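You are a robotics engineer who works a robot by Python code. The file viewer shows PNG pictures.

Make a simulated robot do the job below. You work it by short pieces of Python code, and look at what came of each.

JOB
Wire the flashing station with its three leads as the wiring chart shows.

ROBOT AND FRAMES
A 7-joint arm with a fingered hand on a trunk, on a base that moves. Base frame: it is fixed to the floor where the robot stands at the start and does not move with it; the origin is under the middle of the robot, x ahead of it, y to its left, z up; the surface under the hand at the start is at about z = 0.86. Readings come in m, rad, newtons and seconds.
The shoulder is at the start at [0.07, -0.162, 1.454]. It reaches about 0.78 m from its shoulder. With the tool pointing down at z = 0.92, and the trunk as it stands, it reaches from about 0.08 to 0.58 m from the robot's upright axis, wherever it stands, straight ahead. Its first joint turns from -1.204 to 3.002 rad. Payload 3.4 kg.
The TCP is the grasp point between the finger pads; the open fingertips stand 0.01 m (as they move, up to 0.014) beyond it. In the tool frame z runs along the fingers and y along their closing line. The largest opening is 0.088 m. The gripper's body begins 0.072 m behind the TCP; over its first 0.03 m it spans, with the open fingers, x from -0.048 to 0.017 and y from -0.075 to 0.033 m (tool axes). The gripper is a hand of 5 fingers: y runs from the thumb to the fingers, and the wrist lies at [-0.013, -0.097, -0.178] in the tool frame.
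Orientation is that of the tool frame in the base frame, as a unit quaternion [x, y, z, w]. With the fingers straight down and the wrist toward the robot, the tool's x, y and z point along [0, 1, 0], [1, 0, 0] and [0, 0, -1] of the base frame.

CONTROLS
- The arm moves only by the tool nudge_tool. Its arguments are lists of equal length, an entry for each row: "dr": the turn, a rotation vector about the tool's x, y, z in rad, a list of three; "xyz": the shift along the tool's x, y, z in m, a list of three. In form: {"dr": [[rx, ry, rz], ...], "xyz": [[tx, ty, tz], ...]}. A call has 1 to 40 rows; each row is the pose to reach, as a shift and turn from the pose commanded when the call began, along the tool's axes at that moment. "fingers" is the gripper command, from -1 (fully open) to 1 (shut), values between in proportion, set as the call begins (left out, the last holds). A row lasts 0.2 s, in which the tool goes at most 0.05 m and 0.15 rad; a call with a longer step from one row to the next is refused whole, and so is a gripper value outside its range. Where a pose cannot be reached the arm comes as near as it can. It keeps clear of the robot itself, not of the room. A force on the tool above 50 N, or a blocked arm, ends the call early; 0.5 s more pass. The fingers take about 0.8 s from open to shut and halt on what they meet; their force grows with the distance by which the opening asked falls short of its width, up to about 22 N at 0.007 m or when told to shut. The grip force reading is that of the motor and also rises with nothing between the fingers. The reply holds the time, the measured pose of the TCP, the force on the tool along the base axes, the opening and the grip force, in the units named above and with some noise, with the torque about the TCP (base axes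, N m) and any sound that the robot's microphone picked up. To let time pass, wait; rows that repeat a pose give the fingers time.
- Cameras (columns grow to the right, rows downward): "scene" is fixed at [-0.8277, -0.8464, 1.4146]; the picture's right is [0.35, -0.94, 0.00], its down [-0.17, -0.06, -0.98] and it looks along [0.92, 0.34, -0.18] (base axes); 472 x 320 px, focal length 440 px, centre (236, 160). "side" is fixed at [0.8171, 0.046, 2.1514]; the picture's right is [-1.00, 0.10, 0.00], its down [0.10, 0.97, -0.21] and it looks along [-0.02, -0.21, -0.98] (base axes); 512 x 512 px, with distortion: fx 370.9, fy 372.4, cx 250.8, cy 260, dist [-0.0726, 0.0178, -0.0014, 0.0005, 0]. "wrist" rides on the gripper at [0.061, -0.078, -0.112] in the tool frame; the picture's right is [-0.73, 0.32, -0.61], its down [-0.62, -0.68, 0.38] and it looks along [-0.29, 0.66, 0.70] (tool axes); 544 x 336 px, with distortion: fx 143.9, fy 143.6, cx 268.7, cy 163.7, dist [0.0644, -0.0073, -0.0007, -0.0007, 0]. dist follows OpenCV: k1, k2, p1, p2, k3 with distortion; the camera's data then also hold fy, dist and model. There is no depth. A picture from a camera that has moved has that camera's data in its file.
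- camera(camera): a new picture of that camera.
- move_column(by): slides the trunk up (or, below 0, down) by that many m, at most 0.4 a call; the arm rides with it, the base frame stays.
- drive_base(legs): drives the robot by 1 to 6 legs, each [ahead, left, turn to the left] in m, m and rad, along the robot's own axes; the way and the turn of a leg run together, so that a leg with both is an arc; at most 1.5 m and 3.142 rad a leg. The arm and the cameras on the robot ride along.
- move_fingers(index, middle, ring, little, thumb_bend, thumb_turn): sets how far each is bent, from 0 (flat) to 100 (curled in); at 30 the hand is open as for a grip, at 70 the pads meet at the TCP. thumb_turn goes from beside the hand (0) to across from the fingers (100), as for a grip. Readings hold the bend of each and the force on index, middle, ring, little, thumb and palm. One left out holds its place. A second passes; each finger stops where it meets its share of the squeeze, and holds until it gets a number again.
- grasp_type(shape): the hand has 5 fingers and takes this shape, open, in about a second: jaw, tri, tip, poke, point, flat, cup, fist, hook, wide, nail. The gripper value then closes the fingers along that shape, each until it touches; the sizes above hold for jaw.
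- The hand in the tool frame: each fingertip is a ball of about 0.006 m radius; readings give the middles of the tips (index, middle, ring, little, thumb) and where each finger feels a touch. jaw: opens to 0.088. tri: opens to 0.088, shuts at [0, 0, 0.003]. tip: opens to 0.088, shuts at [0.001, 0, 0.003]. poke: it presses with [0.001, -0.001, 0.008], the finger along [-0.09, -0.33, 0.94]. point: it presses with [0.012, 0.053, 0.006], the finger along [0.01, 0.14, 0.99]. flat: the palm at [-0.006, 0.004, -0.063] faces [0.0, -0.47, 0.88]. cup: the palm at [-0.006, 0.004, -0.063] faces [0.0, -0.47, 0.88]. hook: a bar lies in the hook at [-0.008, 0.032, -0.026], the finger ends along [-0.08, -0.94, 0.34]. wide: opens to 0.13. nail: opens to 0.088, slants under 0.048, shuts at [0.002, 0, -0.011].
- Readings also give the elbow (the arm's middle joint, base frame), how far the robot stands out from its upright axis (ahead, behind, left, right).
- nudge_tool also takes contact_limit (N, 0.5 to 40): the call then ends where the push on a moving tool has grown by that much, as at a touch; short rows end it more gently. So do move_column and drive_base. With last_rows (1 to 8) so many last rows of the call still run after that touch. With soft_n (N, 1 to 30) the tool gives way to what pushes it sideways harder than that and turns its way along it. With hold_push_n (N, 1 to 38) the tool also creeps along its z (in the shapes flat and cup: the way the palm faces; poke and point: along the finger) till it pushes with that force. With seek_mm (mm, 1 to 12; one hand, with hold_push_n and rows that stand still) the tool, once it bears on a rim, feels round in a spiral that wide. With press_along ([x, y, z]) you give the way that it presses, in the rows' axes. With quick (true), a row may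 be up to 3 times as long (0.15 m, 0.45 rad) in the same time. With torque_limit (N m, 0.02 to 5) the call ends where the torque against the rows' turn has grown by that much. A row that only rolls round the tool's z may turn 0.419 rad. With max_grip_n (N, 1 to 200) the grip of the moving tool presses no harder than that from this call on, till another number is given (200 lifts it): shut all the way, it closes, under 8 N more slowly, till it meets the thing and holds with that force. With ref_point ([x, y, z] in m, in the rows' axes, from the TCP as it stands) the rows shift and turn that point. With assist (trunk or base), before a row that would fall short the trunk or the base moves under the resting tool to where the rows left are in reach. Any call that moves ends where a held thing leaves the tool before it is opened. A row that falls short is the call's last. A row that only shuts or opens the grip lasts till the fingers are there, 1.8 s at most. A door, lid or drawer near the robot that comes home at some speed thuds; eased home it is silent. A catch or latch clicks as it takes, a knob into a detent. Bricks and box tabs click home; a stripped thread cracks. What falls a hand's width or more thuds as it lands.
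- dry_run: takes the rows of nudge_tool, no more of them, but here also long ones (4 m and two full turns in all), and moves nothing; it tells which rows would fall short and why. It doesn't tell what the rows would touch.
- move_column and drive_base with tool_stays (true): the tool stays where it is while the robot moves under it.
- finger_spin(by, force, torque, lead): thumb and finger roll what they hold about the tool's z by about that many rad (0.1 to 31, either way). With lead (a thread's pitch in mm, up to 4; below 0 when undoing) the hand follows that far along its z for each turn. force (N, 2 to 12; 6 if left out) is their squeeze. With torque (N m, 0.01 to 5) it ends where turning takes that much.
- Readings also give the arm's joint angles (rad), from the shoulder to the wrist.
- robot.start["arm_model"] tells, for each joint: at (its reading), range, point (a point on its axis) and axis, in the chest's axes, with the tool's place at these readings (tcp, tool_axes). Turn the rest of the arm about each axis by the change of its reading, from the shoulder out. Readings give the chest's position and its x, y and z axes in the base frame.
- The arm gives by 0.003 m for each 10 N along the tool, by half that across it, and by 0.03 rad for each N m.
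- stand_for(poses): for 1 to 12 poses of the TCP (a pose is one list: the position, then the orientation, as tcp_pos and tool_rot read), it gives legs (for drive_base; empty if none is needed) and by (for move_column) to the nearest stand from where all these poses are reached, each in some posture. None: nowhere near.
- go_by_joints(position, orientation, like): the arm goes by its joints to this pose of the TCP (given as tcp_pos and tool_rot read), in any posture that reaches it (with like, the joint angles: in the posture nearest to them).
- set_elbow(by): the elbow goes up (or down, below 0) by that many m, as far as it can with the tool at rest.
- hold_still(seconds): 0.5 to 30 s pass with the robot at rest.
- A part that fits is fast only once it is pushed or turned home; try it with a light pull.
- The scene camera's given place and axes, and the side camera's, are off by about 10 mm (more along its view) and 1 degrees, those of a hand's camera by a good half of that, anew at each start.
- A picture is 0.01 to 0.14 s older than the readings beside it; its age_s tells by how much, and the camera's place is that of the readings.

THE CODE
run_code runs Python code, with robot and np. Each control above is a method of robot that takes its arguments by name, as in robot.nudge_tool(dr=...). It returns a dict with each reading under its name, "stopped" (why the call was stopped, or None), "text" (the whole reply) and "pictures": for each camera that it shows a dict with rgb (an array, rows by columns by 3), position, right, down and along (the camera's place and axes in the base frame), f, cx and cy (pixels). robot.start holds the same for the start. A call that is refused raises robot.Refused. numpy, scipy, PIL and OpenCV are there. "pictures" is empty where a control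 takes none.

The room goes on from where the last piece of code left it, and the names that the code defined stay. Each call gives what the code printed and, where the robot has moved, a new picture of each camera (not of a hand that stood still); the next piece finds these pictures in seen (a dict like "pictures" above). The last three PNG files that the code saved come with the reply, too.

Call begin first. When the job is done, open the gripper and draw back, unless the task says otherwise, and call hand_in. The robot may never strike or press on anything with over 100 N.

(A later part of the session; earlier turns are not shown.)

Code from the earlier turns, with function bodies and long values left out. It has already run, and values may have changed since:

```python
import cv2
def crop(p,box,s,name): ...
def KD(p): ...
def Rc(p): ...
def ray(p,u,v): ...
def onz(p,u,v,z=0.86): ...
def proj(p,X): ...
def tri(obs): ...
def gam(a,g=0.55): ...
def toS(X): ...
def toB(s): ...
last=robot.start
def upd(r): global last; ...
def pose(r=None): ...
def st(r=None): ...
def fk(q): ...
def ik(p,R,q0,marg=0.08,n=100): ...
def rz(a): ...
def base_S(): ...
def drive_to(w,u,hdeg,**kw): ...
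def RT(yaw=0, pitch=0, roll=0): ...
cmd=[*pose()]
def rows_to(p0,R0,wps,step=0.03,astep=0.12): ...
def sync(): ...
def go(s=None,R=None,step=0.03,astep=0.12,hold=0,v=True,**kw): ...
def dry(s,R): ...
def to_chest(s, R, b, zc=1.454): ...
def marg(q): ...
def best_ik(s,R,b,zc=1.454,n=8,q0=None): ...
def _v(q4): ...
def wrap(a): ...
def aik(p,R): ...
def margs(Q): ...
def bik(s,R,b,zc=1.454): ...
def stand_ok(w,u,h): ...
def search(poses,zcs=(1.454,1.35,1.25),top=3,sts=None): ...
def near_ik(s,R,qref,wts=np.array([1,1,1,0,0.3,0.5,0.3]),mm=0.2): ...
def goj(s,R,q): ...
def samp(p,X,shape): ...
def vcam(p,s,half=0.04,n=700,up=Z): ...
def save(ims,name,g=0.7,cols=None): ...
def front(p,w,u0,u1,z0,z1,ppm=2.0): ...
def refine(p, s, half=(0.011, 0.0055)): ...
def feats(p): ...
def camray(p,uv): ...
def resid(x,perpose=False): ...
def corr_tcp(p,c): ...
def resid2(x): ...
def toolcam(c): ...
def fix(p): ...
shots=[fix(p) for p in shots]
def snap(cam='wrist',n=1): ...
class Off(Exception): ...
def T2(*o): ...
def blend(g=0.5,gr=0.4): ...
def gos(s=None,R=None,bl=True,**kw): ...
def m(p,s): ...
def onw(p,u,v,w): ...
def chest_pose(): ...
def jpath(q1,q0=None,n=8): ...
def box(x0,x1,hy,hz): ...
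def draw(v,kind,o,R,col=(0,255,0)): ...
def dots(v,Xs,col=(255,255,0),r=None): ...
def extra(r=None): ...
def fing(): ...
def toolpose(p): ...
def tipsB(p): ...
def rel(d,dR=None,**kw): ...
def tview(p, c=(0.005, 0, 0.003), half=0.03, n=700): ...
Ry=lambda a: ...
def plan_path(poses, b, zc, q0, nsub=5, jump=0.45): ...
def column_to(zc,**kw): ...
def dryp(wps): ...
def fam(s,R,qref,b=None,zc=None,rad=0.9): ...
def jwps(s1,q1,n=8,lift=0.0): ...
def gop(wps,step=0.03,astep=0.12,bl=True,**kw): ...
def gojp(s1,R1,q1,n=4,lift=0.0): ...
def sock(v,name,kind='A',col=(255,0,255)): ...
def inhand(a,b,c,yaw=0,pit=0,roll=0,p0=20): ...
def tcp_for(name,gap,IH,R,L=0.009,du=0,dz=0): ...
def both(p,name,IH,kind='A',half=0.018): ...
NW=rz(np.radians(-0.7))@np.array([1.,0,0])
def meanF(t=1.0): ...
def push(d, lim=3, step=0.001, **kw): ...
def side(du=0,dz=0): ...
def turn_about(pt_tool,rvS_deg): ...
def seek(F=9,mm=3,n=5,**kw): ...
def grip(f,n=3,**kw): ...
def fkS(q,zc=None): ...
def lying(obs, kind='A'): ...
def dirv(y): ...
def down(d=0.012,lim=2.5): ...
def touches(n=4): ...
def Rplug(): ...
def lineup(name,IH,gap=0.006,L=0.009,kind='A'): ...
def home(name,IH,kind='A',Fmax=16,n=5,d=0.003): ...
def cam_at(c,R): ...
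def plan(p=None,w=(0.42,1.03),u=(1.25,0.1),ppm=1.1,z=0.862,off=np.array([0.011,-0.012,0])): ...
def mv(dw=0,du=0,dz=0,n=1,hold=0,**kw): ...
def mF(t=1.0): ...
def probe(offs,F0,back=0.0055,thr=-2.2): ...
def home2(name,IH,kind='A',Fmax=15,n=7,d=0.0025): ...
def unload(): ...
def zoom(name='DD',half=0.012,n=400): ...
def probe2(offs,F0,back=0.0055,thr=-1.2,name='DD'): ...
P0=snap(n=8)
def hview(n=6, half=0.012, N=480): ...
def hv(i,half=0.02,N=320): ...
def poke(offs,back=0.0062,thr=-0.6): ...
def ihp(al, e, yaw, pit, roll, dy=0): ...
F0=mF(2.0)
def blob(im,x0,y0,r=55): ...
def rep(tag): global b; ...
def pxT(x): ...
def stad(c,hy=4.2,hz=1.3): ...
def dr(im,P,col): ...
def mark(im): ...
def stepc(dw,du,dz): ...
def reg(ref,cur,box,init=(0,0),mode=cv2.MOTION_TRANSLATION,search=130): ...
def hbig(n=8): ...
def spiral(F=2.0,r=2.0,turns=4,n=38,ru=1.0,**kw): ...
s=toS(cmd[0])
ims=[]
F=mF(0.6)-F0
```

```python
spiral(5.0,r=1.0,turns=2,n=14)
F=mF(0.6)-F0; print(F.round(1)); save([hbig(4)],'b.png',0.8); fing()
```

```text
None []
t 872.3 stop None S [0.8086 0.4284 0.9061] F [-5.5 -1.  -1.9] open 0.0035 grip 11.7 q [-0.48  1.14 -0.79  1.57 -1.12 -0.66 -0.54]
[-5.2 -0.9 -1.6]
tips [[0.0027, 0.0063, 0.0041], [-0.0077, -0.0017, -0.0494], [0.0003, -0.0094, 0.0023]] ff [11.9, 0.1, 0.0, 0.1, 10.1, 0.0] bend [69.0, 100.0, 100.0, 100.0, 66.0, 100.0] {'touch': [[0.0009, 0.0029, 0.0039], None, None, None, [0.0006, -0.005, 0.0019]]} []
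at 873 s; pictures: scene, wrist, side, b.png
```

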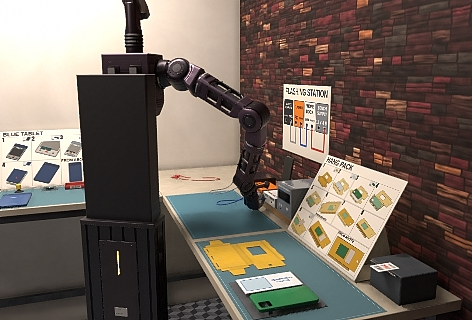

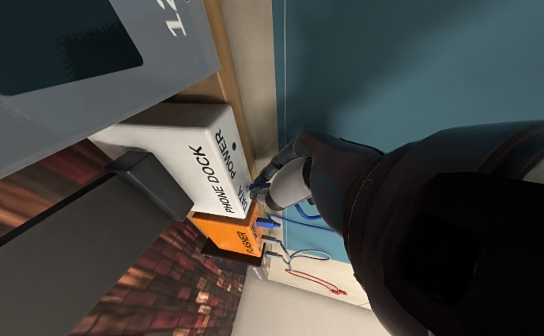

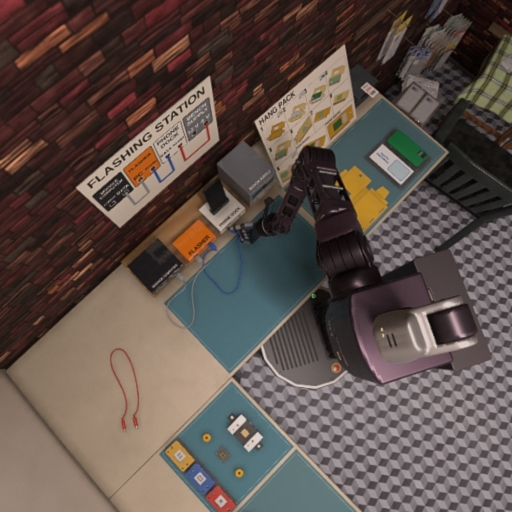

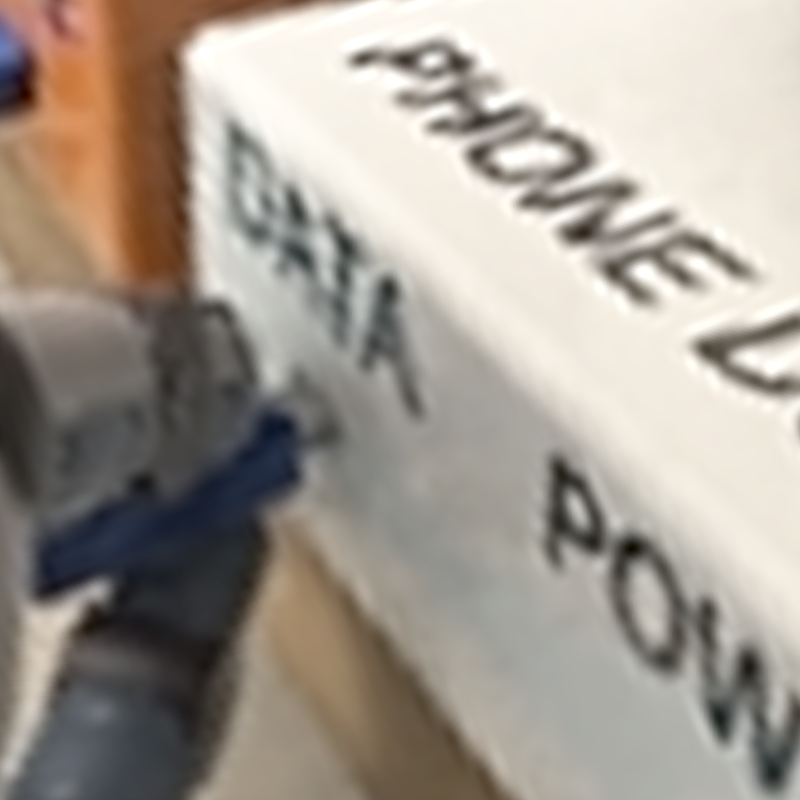

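```python
ims=[]
def stepb(dw,du,dz,t=0.8):
    mv(dw/1000,du/1000,dz/1000,n=2); F=mF(t)-F0; print((toS(cmd[0])*1000).round(1),(toS(last['tcp_pos'])*1000).round(1),F.round(1),last['finger forces'][0],last['finger forces'][4]); ims.append(hbig(3)[250:700,0:500]); return F
stepb(-1,0,0)
stepb(0,0.8,1.0)
stepb(0,0.5,1.0)
save(ims,'a.png',0.8,cols=3); fing()
```

```text
[809.1 430.8 907.4] [808.2 427.1 907.1] [-4.4 -0.4 -1.2] 11.8 10.4
[809.1 431.6 908.4] [807.4 430.1 908.3] [-4.2 -0.3 -1.4] 12.2 10.1
[809.1 432.1 909.4] [808.1 430.3 908.3] [-4.2 -1.1 -1.3] 12.7 10.5
tips [[0.0011, 0.005, 0.0032], [-0.0077, -0.0017, -0.0494], [0.0008, -0.0099, 0.0023]] ff [12.7, 0.0, 0.0, 0.0, 10.5, 0.1] bend [69.0, 100.0, 100.0, 100.0, 66.0, 100.0] {'touch': [[0.0018, 0.0017, 0.0042], None, None, None, [0.0007, -0.0064, 0.0017]]} []
at 877 s; pictures: scene, wrist, side, a.png
```

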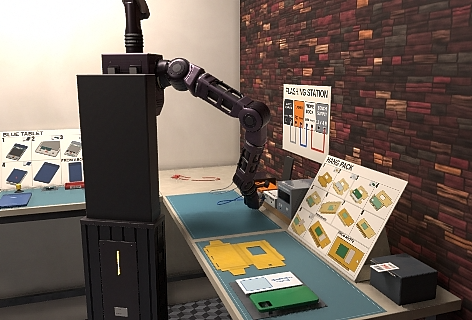

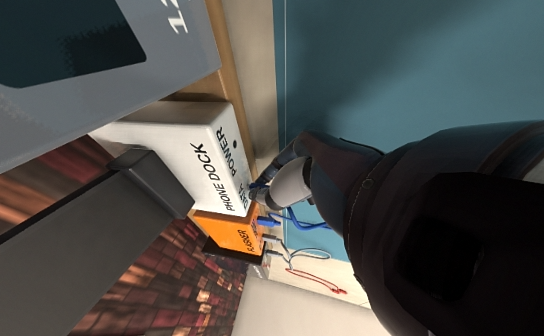

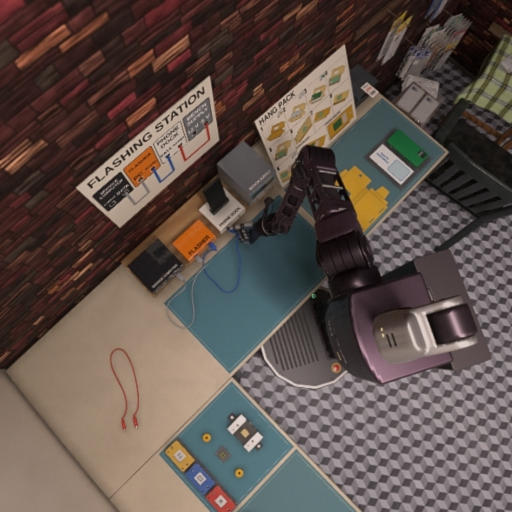

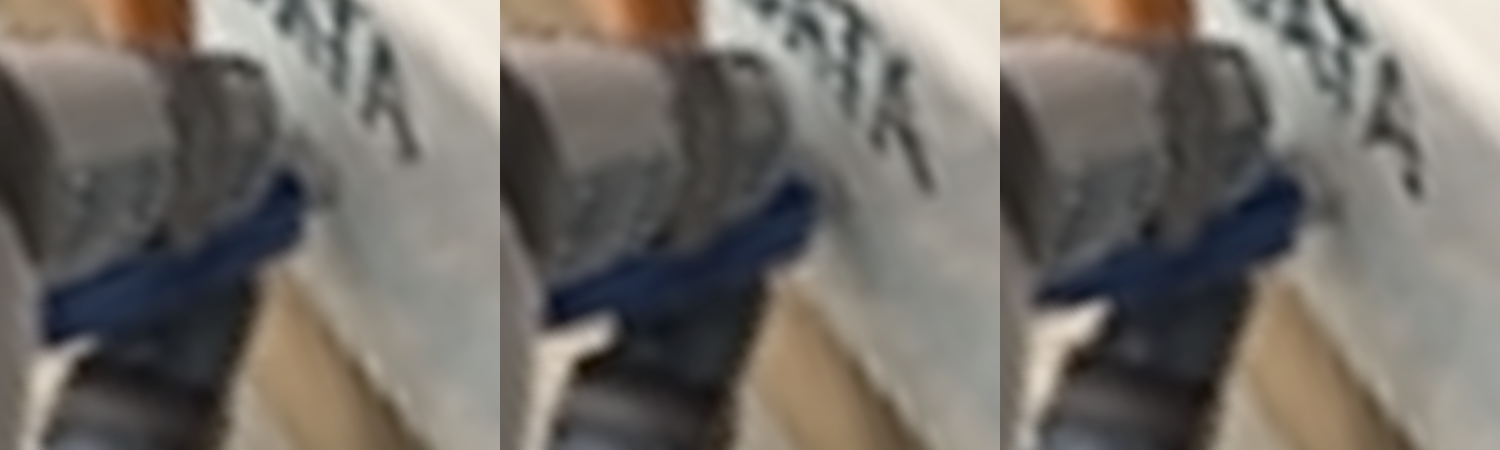

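```python
ims=[]
stepb(0,0,-0.6)
spiral(10.0,r=0.5,turns=2,n=10,fingers=1,max_grip_n=17)
F=mF(0.6)-F0; print(F.round(1)); ims.append(hbig(4)[250:700,0:500]); save(ims,'a.png',0.8,cols=3); fing()
```

```text
[809.1 432.1 908.8] [809.2 429.8 908.4] [-3.2 -1.1 -0.8] 12.0 10.5
None []
t 881.5 stop None S [0.8104 0.4304 0.9061] F [-9.1 -2.6 -1.5] open 0.0036 grip 16.9 q [-0.47  1.14 -0.78  1.56 -1.13 -0.64 -0.54]
[-10.   -2.8  -1.5]
tips [[0.0008, 0.0044, 0.0039], [-0.0077, -0.0017, -0.0494], [-0.001, -0.0089, 0.0027]] ff [18.4, 0.0, 0.0, 0.1, 16.8, 0.1] bend [70.0, 100.0, 100.0, 100.0, 66.0, 100.0] {'touch': [[0.0005, 0.0018, 0.003], None, None, None, [-0.0013, -0.0061, 0.0023]]} []
at 882 s; pictures: scene, wrist, side, a.png
```

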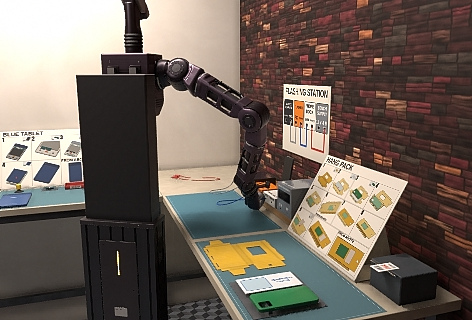

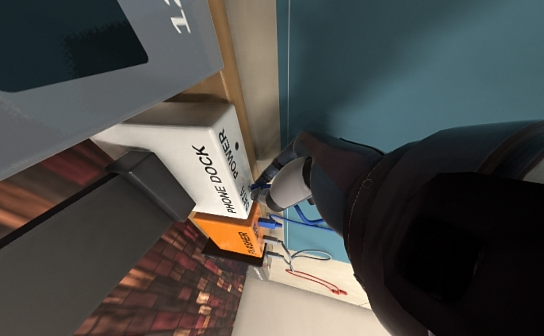

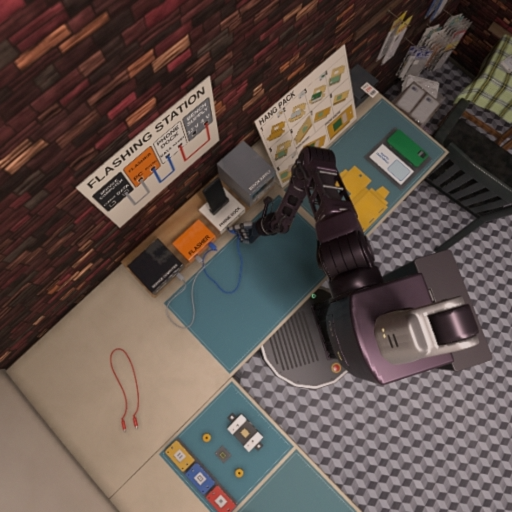

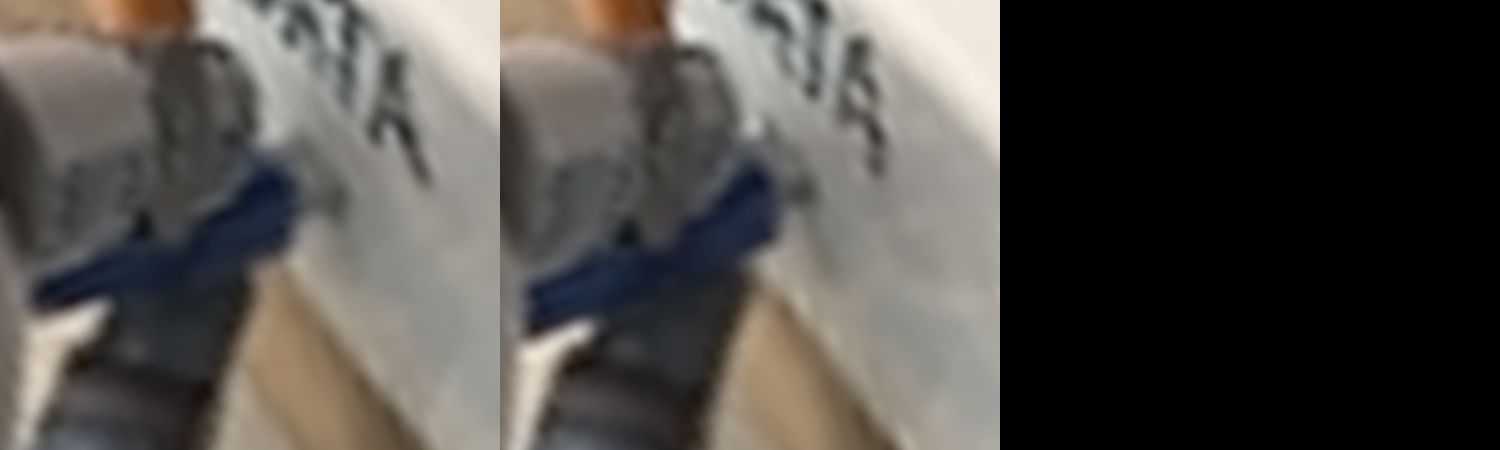

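```python
ims=[]
for k in range(6):
    F=mF(0.5)-F0
    if F[0]>-3: break
    mv(float(max(-0.003,0.00045*F[0])),n=2)
print(F.round(1)); grip(1,max_grip_n=8)
stepb(0,0,0)
for k in range(4): 
    F=stepb(0,1,0)
    if abs(F[1])>3: break
save(ims,'a.png',0.8,cols=3)
ps=snap('side',n=10); v=vcam(ps,[0.80,0.43,0.906],0.06,600,up=toB([1,0,0])); save([v['rgb']],'b.png',0.7)
```

```text
[-1.7 -1.6 -1.5]
t 886.9 stop None S [0.8091 0.4301 0.9066] F [-0.7 -2.5 -1.3] open 0.0041 grip 8.6 q [-0.47  1.14 -0.78  1.57 -1.12 -0.66 -0.55]
tips [[0.0032, 0.0056, 0.0043], [-0.0077, -0.0017, -0.0494], [0.0012, -0.009, 0.0022]] ff [9.2, 0.1, 0.0, 0.1, 7.9, 0.0] bend [69.0, 100.0, 100.0, 100.0, 66.0, 100.0] {'touch': [[0.0031, 0.0031, 0.0036], None, None, None, [0.0007, -0.0055, 0.0022]]} []
[804.6 432.2 908.8] [809.  430.5 906.5] [-1.  -1.2 -0.2] 3.6 3.1
[804.6 433.2 908.8] [809.7 430.  908.2] [-1.  -1.5 -0.4] 4.0 3.1
[804.6 434.2 908.8] [809.8 432.3 907.6] [-0.2 -1.2 -0.6] 3.3 2.8
[804.6 435.2 908.8] [810.4 433.9 907.9] [-1.  -1.8 -1.6] 8.6 6.6
[804.6 436.2 908.8] [810.4 434.5 907.7] [-1.  -2.5 -1.8] 8.8 6.9
at 895 s; pictures: scene, wrist, side, a.png, b.png
```

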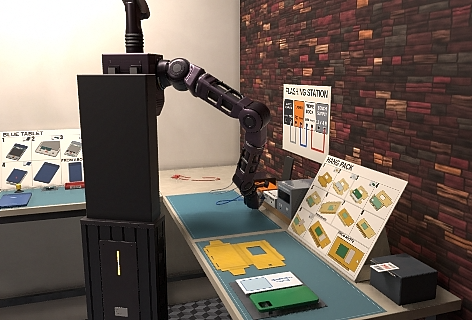

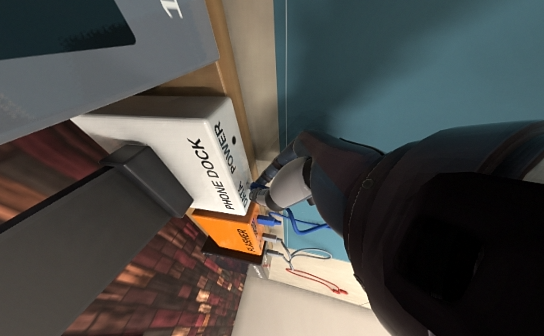

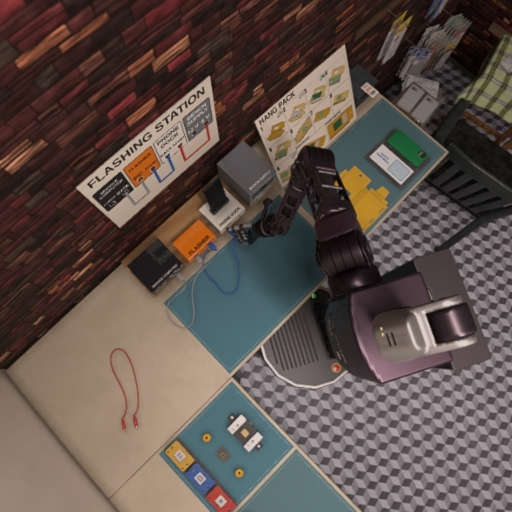

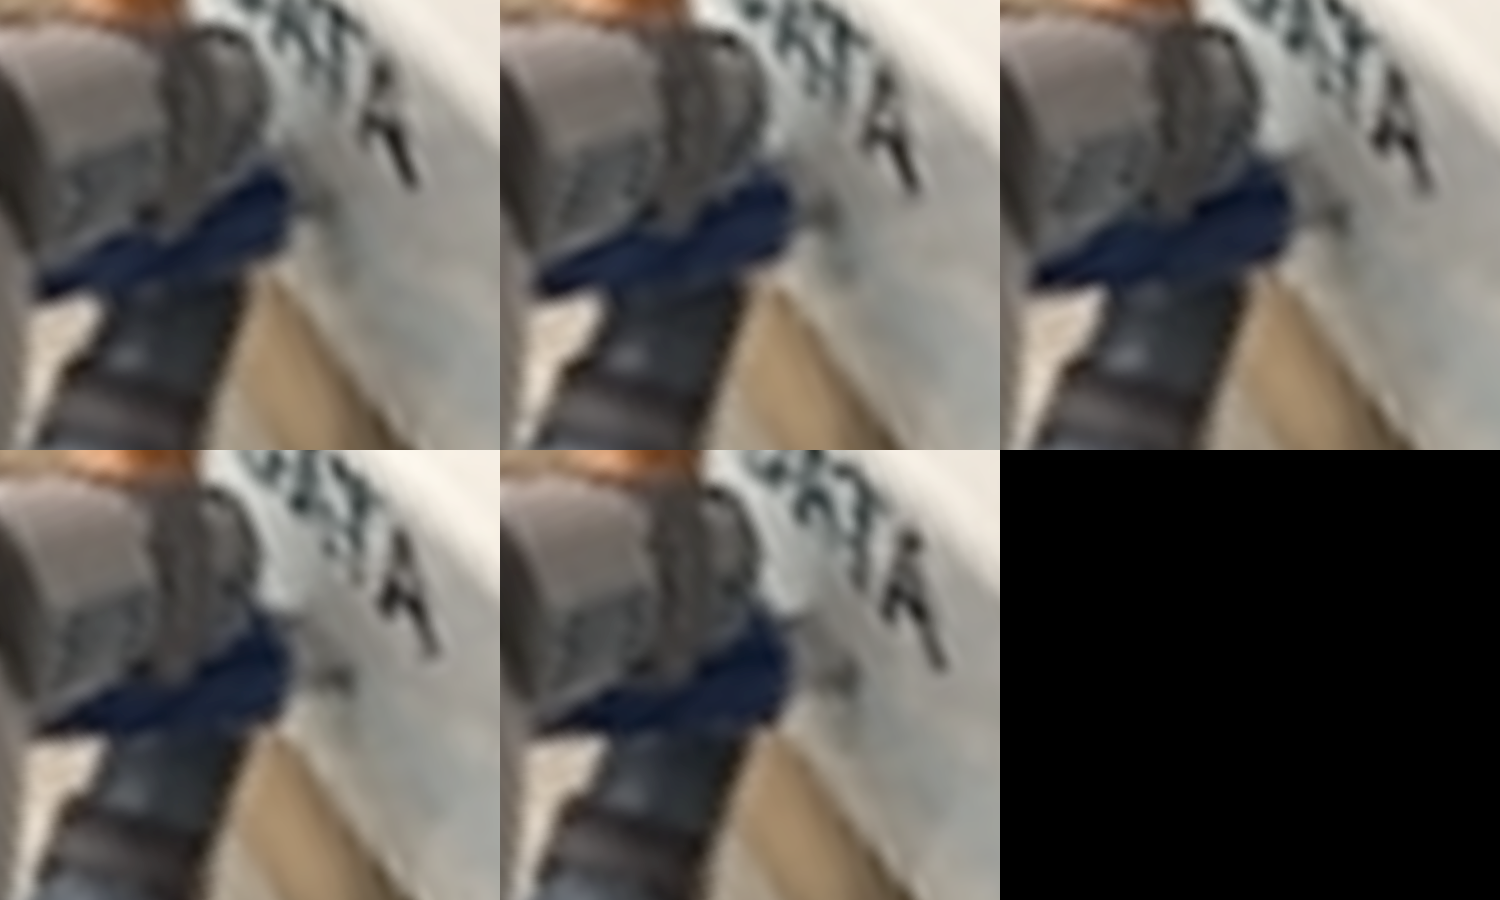

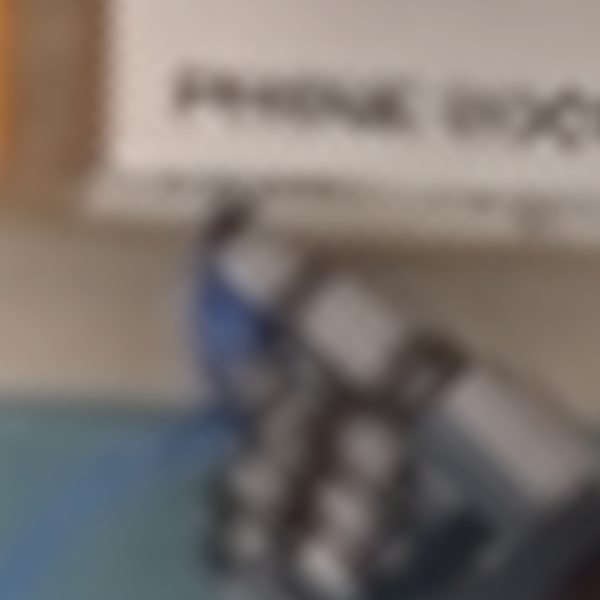

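```python
def topmap(n=24,w0=0.765,w1=0.84,u0=0.40,u1=0.54,z=0.908,ppm=8):
    ps=[robot.camera(camera='side')['pictures']['side'] for i in range(n)]
    p=dict(ps[-1]); p['rgb']=np.mean([a['rgb'] for a in ps],0).round().astype(np.uint8)
    ws=np.arange(w1,w0,-0.001/ppm); us=np.arange(u1,u0,-0.001/ppm)
    X=np.array([toB([0,0,z])])+ws[:,None,None]*toB([1,0,0])+us[None,:,None]*toB([0,1,0])
    return samp(p,X.reshape(-1,3),(len(ws),len(us)))
m=topmap(); bl=np.clip((m[...,2].astype(float)-m[...,1]*0.7-m[...,0]*0.3)*4,0,255).astype(np.uint8)
save([m,np.dstack([bl]*3)],'a.png',0.8,cols=1)
```

```text
at 895 s; pictures: a.png
```

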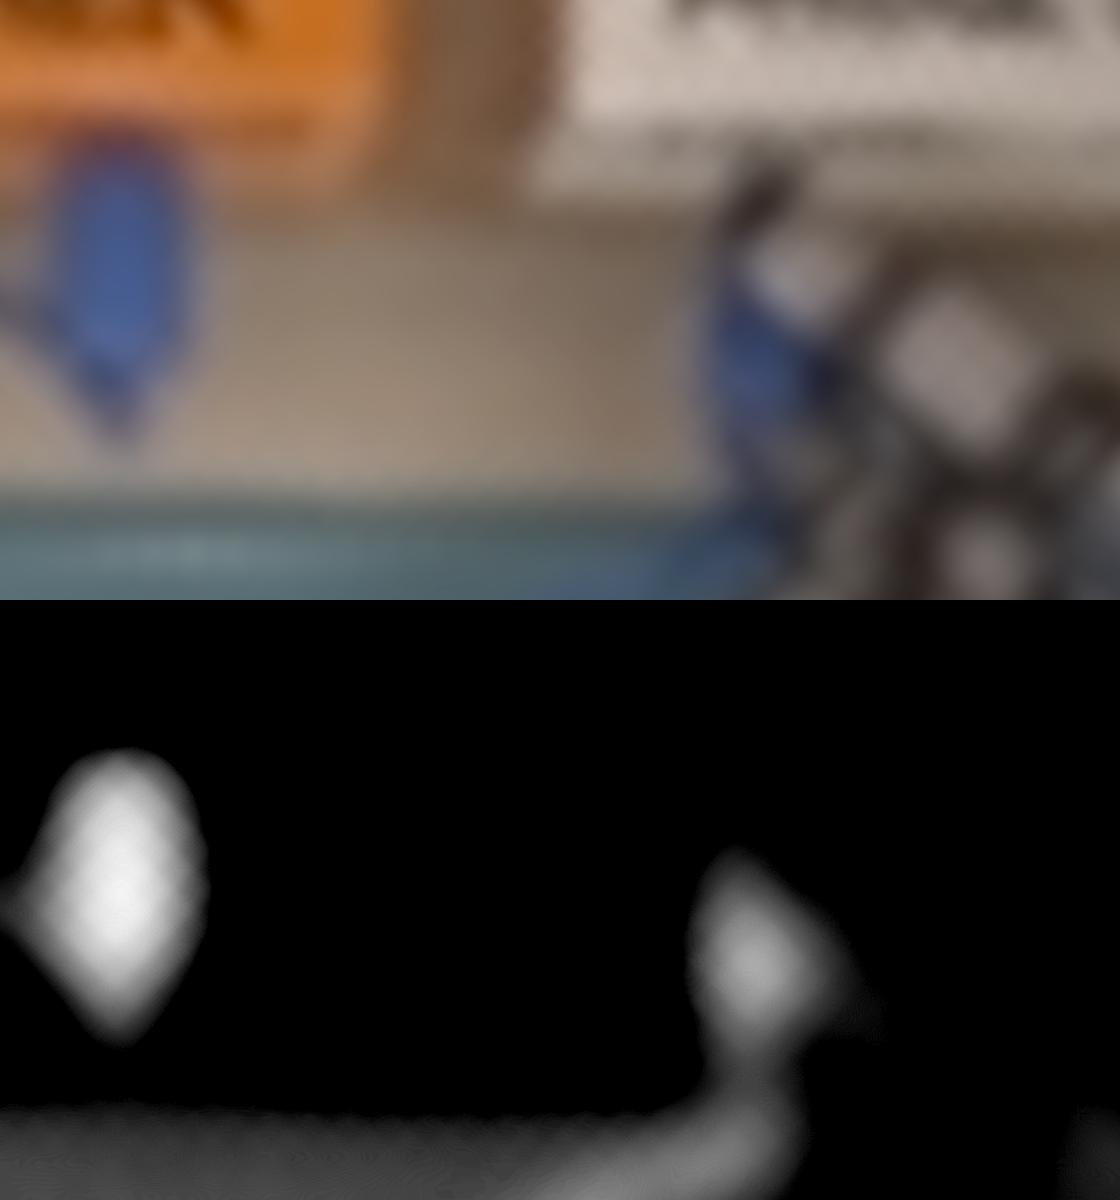

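```python
ims=[]
stepb(0.5,-1.5,-1.2)
spiral(4.0,r=0.7,turns=2,n=10,fingers=1,max_grip_n=10)
F=mF(0.6)-F0; print(F.round(1)); ims.append(hbig(4)[250:700,0:500]); save(ims,'a.png',0.8,cols=3); fing()
def tm():
    m=topmap(); bl=np.clip((m[...,2].astype(float)-m[...,1]*0.7-m[...,0]*0.3)*4,0,255).astype(np.uint8)
    out=np.hstack([m[:,560:960],np.dstack([bl]*3)[:,560:960]]).copy()
    for x in (778-560,778-560+400): out[::6,x]=(255,255,0)
    return out
save([tm()],'b.png',0.8)
```

```text
[805.1 434.7 907.6] [810.1 433.5 906.9] [-1.1 -0.2 -0.5] 3.6 3.4
None []
t 899.6 stop None S [0.8118 0.4324 0.9061] F [-3.4 -1.4 -1.5] open 0.0033 grip 9.9 q [-0.47  1.13 -0.78  1.56 -1.12 -0.65 -0.55]
[-4.2 -1.2 -1.1]
tips [[0.0006, 0.0046, 0.0041], [-0.0079, -0.0021, -0.0486], [-0.0024, -0.0093, 0.0016]] ff [10.7, 0.1, 0.0, 0.1, 9.5, 0.0] bend [68.0, 100.0, 100.0, 100.0, 66.0, 100.0] {'touch': [[0.0005, 0.0017, 0.005], None, None, None, [-0.002, -0.0051, 0.0014]]} []
at 900 s; pictures: scene, wrist, side, a.png, b.png
```

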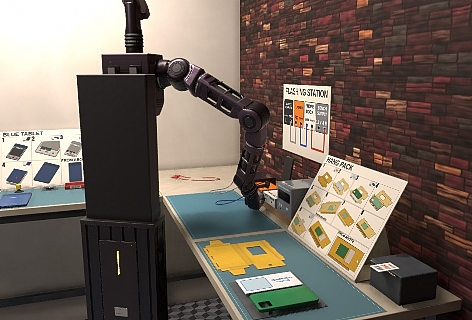

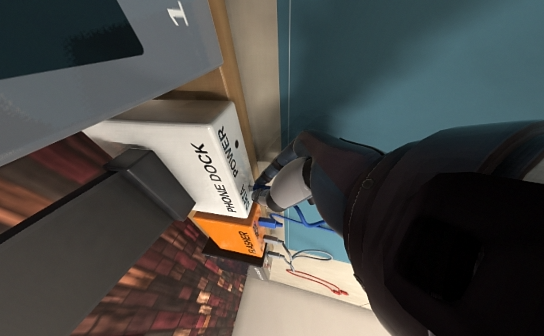

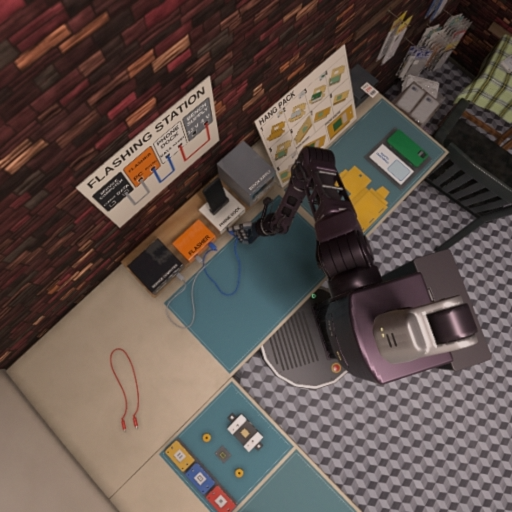

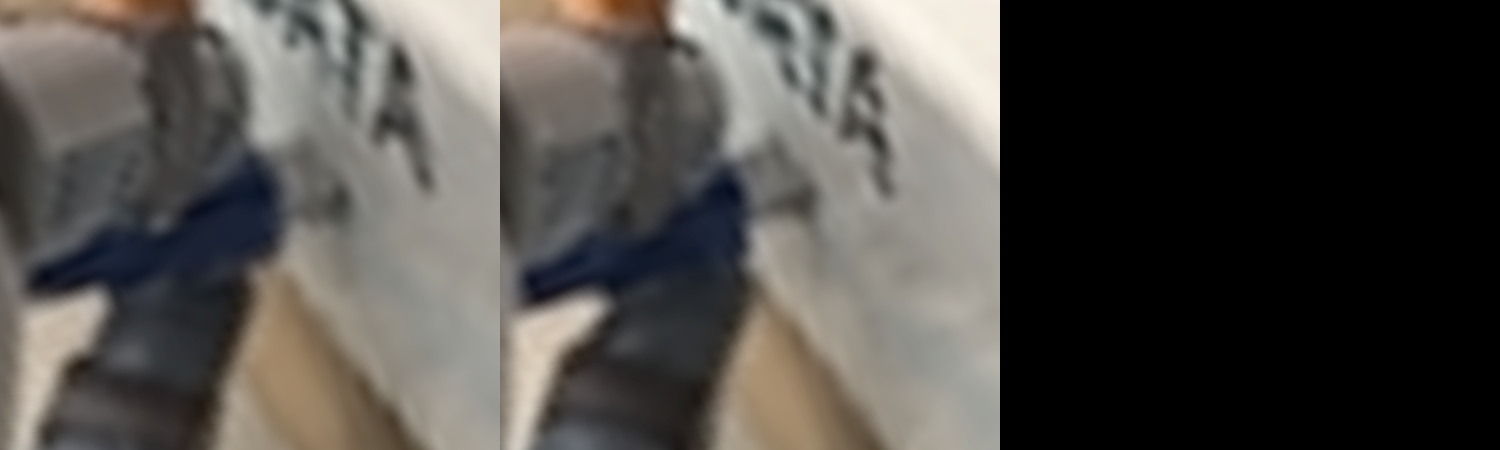

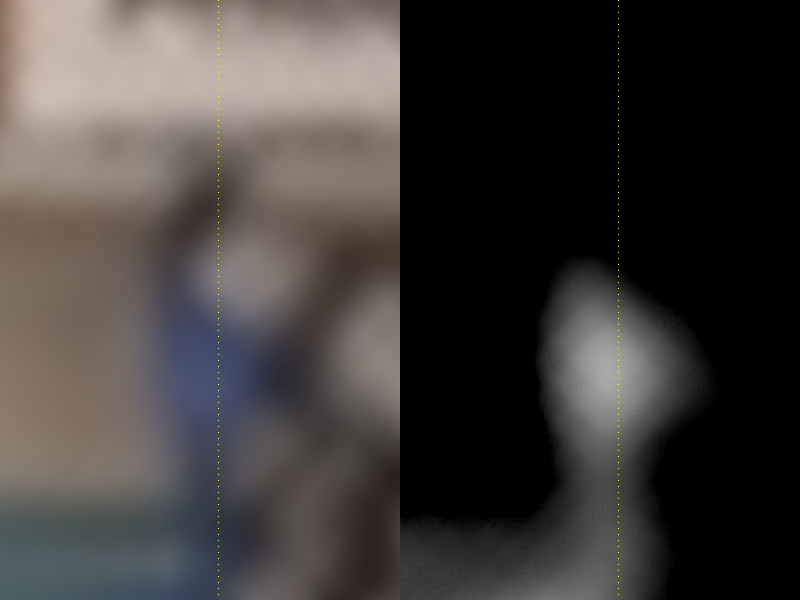

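```python
mv(-0.004,n=2); print((mF(0.6)-F0).round(1)); mv(-0.012,n=4); sync(); st(); fing()
def hv2(i,half=0.035,N=300):
    q=dict(P0); q['rgb']=shots[i]['rgb']; o,R=toolpose(P0)
    im=np.ascontiguousarray(vcam(q,toS(o),half,N)['rgb']); cv2.putText(im,str(i),(5,20),0,0.7,(0,255,0),2); return im
snap(n=4)
for i in range(112,131): print(i,toS(shots[i]['tp']).round(3),(np.array(shots[i]['tips'])[[0,1,4]]*1000).round(0).tolist() if shots[i]['tips'] is not None else None)
save([hv2(i) for i in list(range(112,131))+[len(shots)-1]],'a.png',0.7,cols=5)
```

```text
[-0.3 -0.6  0. ]
t 902.8 stop None S [0.7977 0.4321 0.9053] F [ 0.7 -0.7  0. ] open 0.0049 grip 4.2 q [-0.48  1.12 -0.79  1.6  -1.09 -0.69 -0.6 ]
tips [[0.0001, 0.0048, 0.003], [-0.0083, -0.002, -0.0468], [-0.0009, -0.0117, 0.0018]] ff [4.4, 0.0, 0.0, 0.0, 4.3, 0.0] bend [70.0, 99.0, 100.0, 100.0, 65.0, 100.0] {'touch': [[0.0011, 0.001, 0.003], None, None, None, [-0.0012, -0.0065, 0.0024]]} []
shot 161
112 [0.73  0.618 0.98 ] [[7.0, 13.0, 4.0], [-7.0, 11.0, 3.0], [-0.0, -14.0, 2.0]]
113 [0.746 0.481 0.948] [[7.0, 20.0, 5.0], [-7.0, 19.0, 2.0], [-0.0, -20.0, 2.0]]
114 [0.618 0.661 0.959] [[7.0, 20.0, 5.0], [-7.0, 19.0, 2.0], [-0.0, -20.0, 2.0]]
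115 [0.564 0.699 0.93 ] [[7.0, 20.0, 5.0], [-7.0, 19.0, 2.0], [-0.0, -20.0, 2.0]]
116 [0.603 0.709 0.88 ] [[7.0, 15.0, 3.0], [-7.0, 16.0, 4.0], [-0.0, -18.0, 3.0]]
117 [0.642 0.535 0.925] [[7.0, 17.0, 3.0], [-7.0, 18.0, 3.0], [0.0, -17.0, 2.0]]
118 [0.63  0.5   0.931] [[7.0, 17.0, 3.0], [-7.0, 18.0, 3.0], [0.0, -17.0, 2.0]]
119 [0.658 0.502 0.88 ] [[0.0, 17.0, 3.0], [-7.0, -3.0, -40.0], [0.0, -16.0, 2.0]]
120 [0.657 0.503 0.871] [[0.0, 17.0, 3.0], [-7.0, -3.0, -40.0], [-0.0, -18.0, 2.0]]
121 [0.656 0.503 0.894] [[1.0, 6.0, 3.0], [-7.0, -3.0, -44.0], [1.0, -11.0, 2.0]]
122 [0.656 0.503 0.894] [[1.0, 6.0, 3.0], [-7.0, -1.0, -49.0], [1.0, -11.0, 2.0]]
123 [0.656 0.503 0.894] [[1.0, 6.0, 3.0], [-7.0, -1.0, -49.0], [1.0, -11.0, 2.0]]
124 [0.656 0.503 0.894] [[1.0, 6.0, 3.0], [-7.0, -1.0, -49.0], [0.0, -10.0, 2.0]]
125 [0.656 0.503 0.894] [[1.0, 6.0, 3.0], [-7.0, -1.0, -49.0], [0.0, -10.0, 2.0]]
126 [0.751 0.518 0.946] [[1.0, 6.0, 3.0], [-7.0, -1.0, -49.0], [-0.0, -10.0, 2.0]]
127 [0.76  0.478 0.935] [[1.0, 6.0, 3.0], [-7.0, -1.0, -49.0], [-0.0, -10.0, 2.0]]
128 [0.771 0.449 0.93 ] [[1.0, 6.0, 3.0], [-7.0, -1.0, -49.0], [-0.0, -10.0, 2.0]]
129 [0.751 0.438 0.93 ] [[1.0, 6.0, 3.0], [-7.0, -1.0, -49.0], [-0.0, -10.0, 2.0]]
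130 [0.751 0.438 0.93 ] [[1.0, 6.0, 3.0], [-7.0, -1.0, -49.0], [-0.0, -10.0, 2.0]]
at 903 s; pictures: scene, wrist, side, a.png
```

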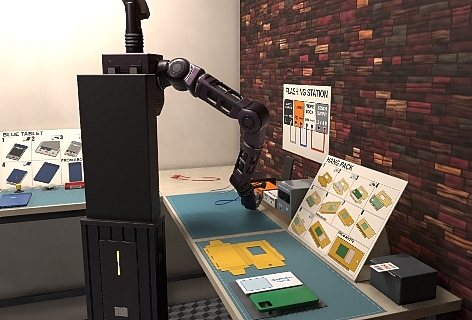

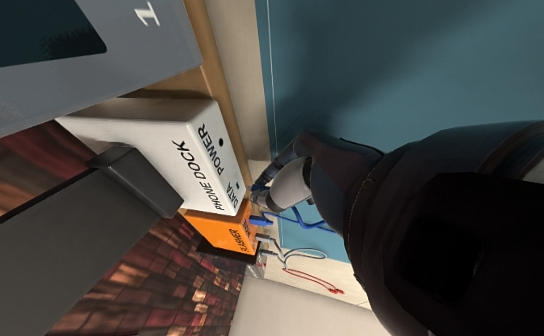

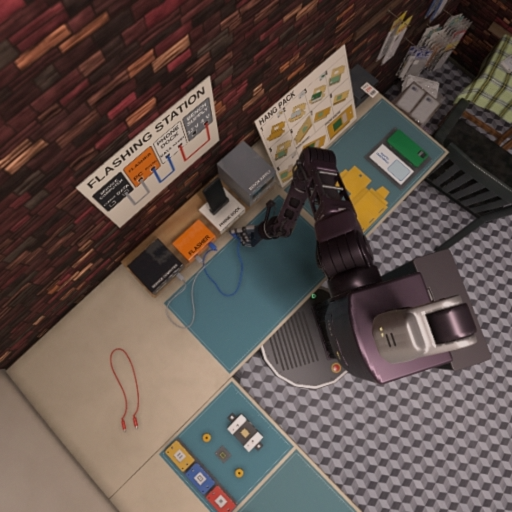

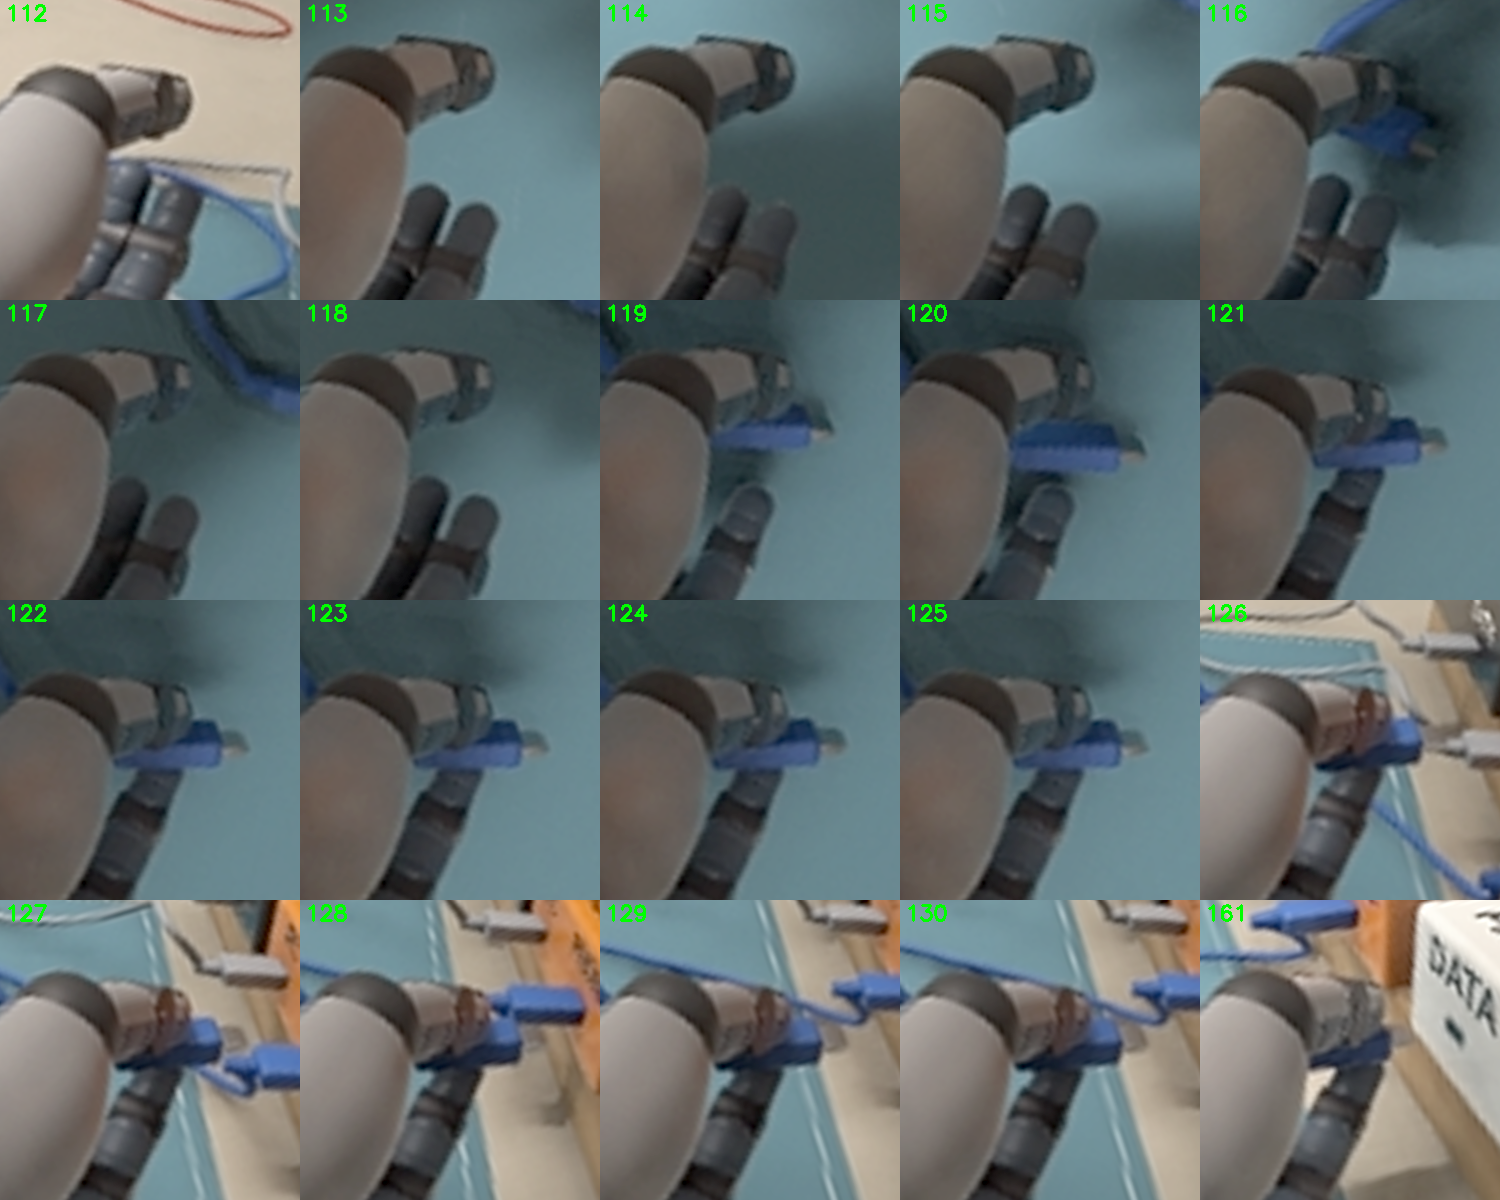

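```python
Rpu=cmd[1].copy()
print(toS(shots[120]['tp']), [toS(shots[120]['tR'][:,i]).round(2) for i in range(3)])
print([toS(shots[126]['tR'][:,i]).round(2) for i in range(3)])
wps=[([0.751,0.44,0.93],Rpu),([0.74,0.50,0.946],Rplug()@inhand(0,0,0,p0=33)[1].T),([0.68,0.50,0.94],RT(0,30,45)),([0.657,0.503,0.90],RT(0,30,0))]
dryp(wps)
```

```text
[0.657  0.5033 0.8709] [array([ 0.46, -0.7 ,  0.55]), array([-0.83, -0.55, -0.  ]), array([ 0.3 , -0.45, -0.84])]
[array([ 0.83, -0.55,  0.02]), array([ 0.  , -0.04, -1.  ]), array([ 0.55,  0.83, -0.03])]
every row is in reach
at 903 s; pictures: scene, wrist, side
```

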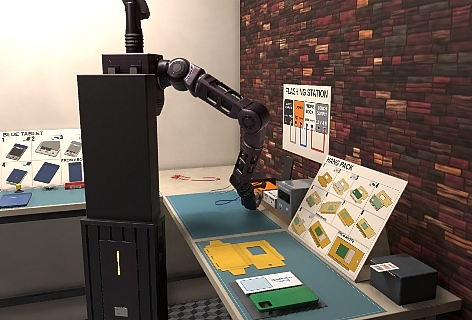

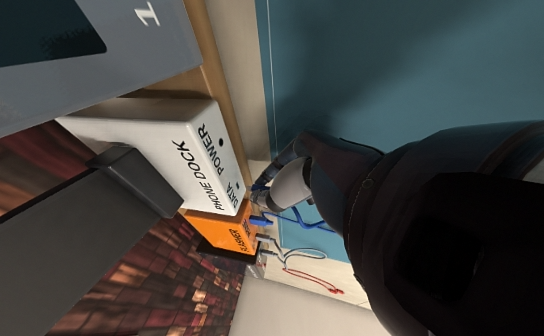

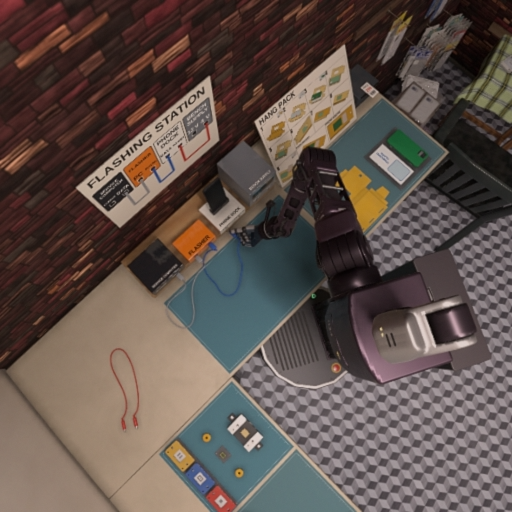

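```python
wps=[([0.755,0.435,0.93],Rpu),([0.70,0.44,0.945],RT(-15,36,45)),([0.68,0.44,0.905],RT(-30,35,0))]
dryp(wps)
for s,R in wps: gos(s,R,step=0.015,astep=0.08)
fing(); p=snap(n=4)
save([plan(w=(0.5,0.9),u=(0.85,0.25),ppm=1.5)],'a.png',1.0); save([hbig(4)],'b.png',0.7)
```

```text
every row is in reach
t 904.2 stop None S [0.7555 0.4338 0.9318] F [-0.1 -0.1  0.2] open 0.0049 grip 4.7 q [-0.56  1.16 -0.8   1.81 -1.   -0.84 -0.73]
t 907.9 stop None S [0.6989 0.4392 0.9434] F [-0.4  0.2  1. ] open 0.0029 grip 4.9 q [-0.7   0.31  0.06  2.18 -0.21 -1.39 -2.78]
Traceback (most recent call last):
  File "code134", line 3, in <module>
    for s,R in wps: gos(s,R,step=0.015,astep=0.08)
                    ~~~^^^^^^^^^^^^^^^^^^^^^^^^^^^
  File "code23", line 8, in gos
    if not t.startswith('every row is in reach'): raise Off(t)
                                                  ^^^^^^^^^^^^
Off: would fall short: row 1, 2, 3, 4, 5, 6 (row 1: joint 6, 7 at its end (1 is at the shoulder); short by 0.004 m and 0.087 rad; another posture of the arm reaches the last pose; with assist the robot looks for a place from which the rows are in reach)
fingertips at the last pose, as now bent (base frame): [[0.77, -0.245, 0.903], [0.771, -0.207, 0.941], [0.771, -0.192, 0.939], [0.769, -0.182, 0.936], [0.784, -0.239, 0.903]]
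at 908 s; pictures: scene, wrist, side
```

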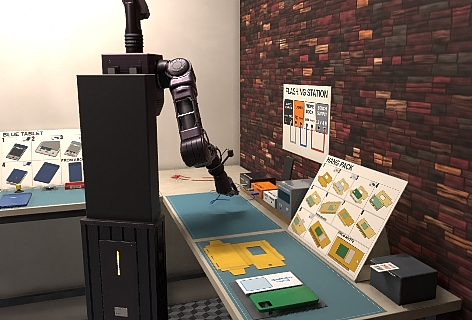

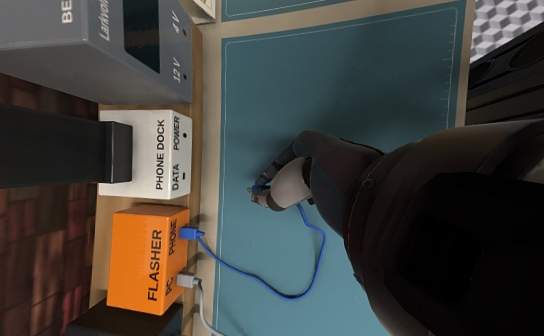

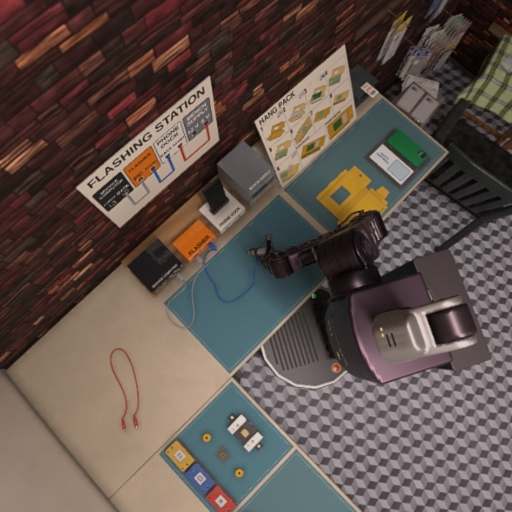

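```python
fing(); st(); save([hbig(4)],'b.png',0.7)
for s in ([0.657,0.503,0.89],[0.70,0.47,0.89],[0.72,0.44,0.89]):
  for yaw in (-57,-40,-75):
    print(s,yaw,end=' '); dryp([(s,RT(yaw,35,0))])
```

```text
tips [[0.0015, 0.0048, 0.0043], [-0.0077, -0.0019, -0.0496], [-0.0023, -0.0104, 0.002]] ff [4.7, 0.0, 0.0, 0.0, 4.6, 0.0] bend [69.0, 100.0, 100.0, 100.0, 66.0, 100.0] {'touch': [[0.0001, 0.002, 0.0029], None, None, None, [-0.0017, -0.0068, 0.0018]]} []
t 907.9 stop None S [0.6989 0.4392 0.9434] F [-0.4  0.2  1. ] open 0.0029 grip 4.9 q [-0.7   0.31  0.06  2.18 -0.21 -1.39 -2.78]
[0.657, 0.503, 0.89] -57 would fall short: row 1, 2, 3, 4, 5, 6, 7, 8 (row 1: joint 6, 7 at its end (1 is at the shoulder); short by 0.006 m and 0.07 rad; another posture of the arm reaches the last pose; with assist the robot looks for a place from which the rows are in reach)
[0.657, 0.503, 0.89] -40 would fall short: row 1, 2, 3, 4, 5, 6 (row 1: joint 6, 7 at its end (1 is at the shoulder); short by 0.01 m and 0.105 rad; another posture of the arm reaches the last pose; with assist the robot looks for a place from which the rows are in reach)
[0.657, 0.503, 0.89] -75 would fall short: row 1, 2, 3, 4, 5, 6, 7, 8, 9 (row 1: joint 6, 7 at its end (1 is at the shoulder); short by 0.006 m and 0.087 rad; another posture of the arm reaches the last pose; with assist the robot looks for a place from which the rows are in reach)
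[0.7, 0.47, 0.89] -57 would fall short: row 1, 2, 3, 4, 5, 6, 7, 8 (row 1: joint 6, 7 at its end (1 is at the shoulder); short by 0.003 m and 0.07 rad; another posture of the arm reaches the last pose; with assist the robot looks for a place from which the rows are in reach)
[0.7, 0.47, 0.89] -40 would fall short: row 1, 2, 3, 4, 5, 6 (row 1: joint 6, 7 at its end (1 is at the shoulder); short by 0.006 m and 0.105 rad; another posture of the arm reaches the last pose; with assist the robot looks for a place from which the rows are in reach)
[0.7, 0.47, 0.89] -75 would fall short: row 1, 2, 3, 4, 5, 6, 7, 8, 9 (row 1: joint 6, 7 at its end (1 is at the shoulder); short by 0.004 m and 0.087 rad; another posture of the arm reaches the last pose; with assist the robot looks for a place from which the rows are in reach)
[0.72, 0.44, 0.89] -57 would fall short: row 1, 2, 3, 4, 5, 6, 7, 8 (row 1: joint 6, 7 at its end (1 is at the shoulder); short by 0.002 m and 0.07 rad; another posture of the arm reaches the last pose; with assist the robot looks for a place from which the rows are in reach)
[0.72, 0.44, 0.89] -40 would fall short: row 1, 2, 3, 4, 5, 6 (row 1: joint 6, 7 at its end (1 is at the shoulder); short by 0.005 m and 0.105 rad; another posture of the arm reaches the last pose; with assist the robot looks for a place from which the rows are in reach)
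[0.72, 0.44, 0.89] -75 would fall short: row 1, 2, 3, 4, 5, 6, 7, 8, 9 (row 1: joint 6, 7 at its end (1 is at the shoulder); short by 0.002 m and 0.087 rad; another posture of the arm reaches the last pose; with assist the robot looks for a place from which the rows are in reach)
at 908 s; pictures: scene, wrist, side, b.png
```

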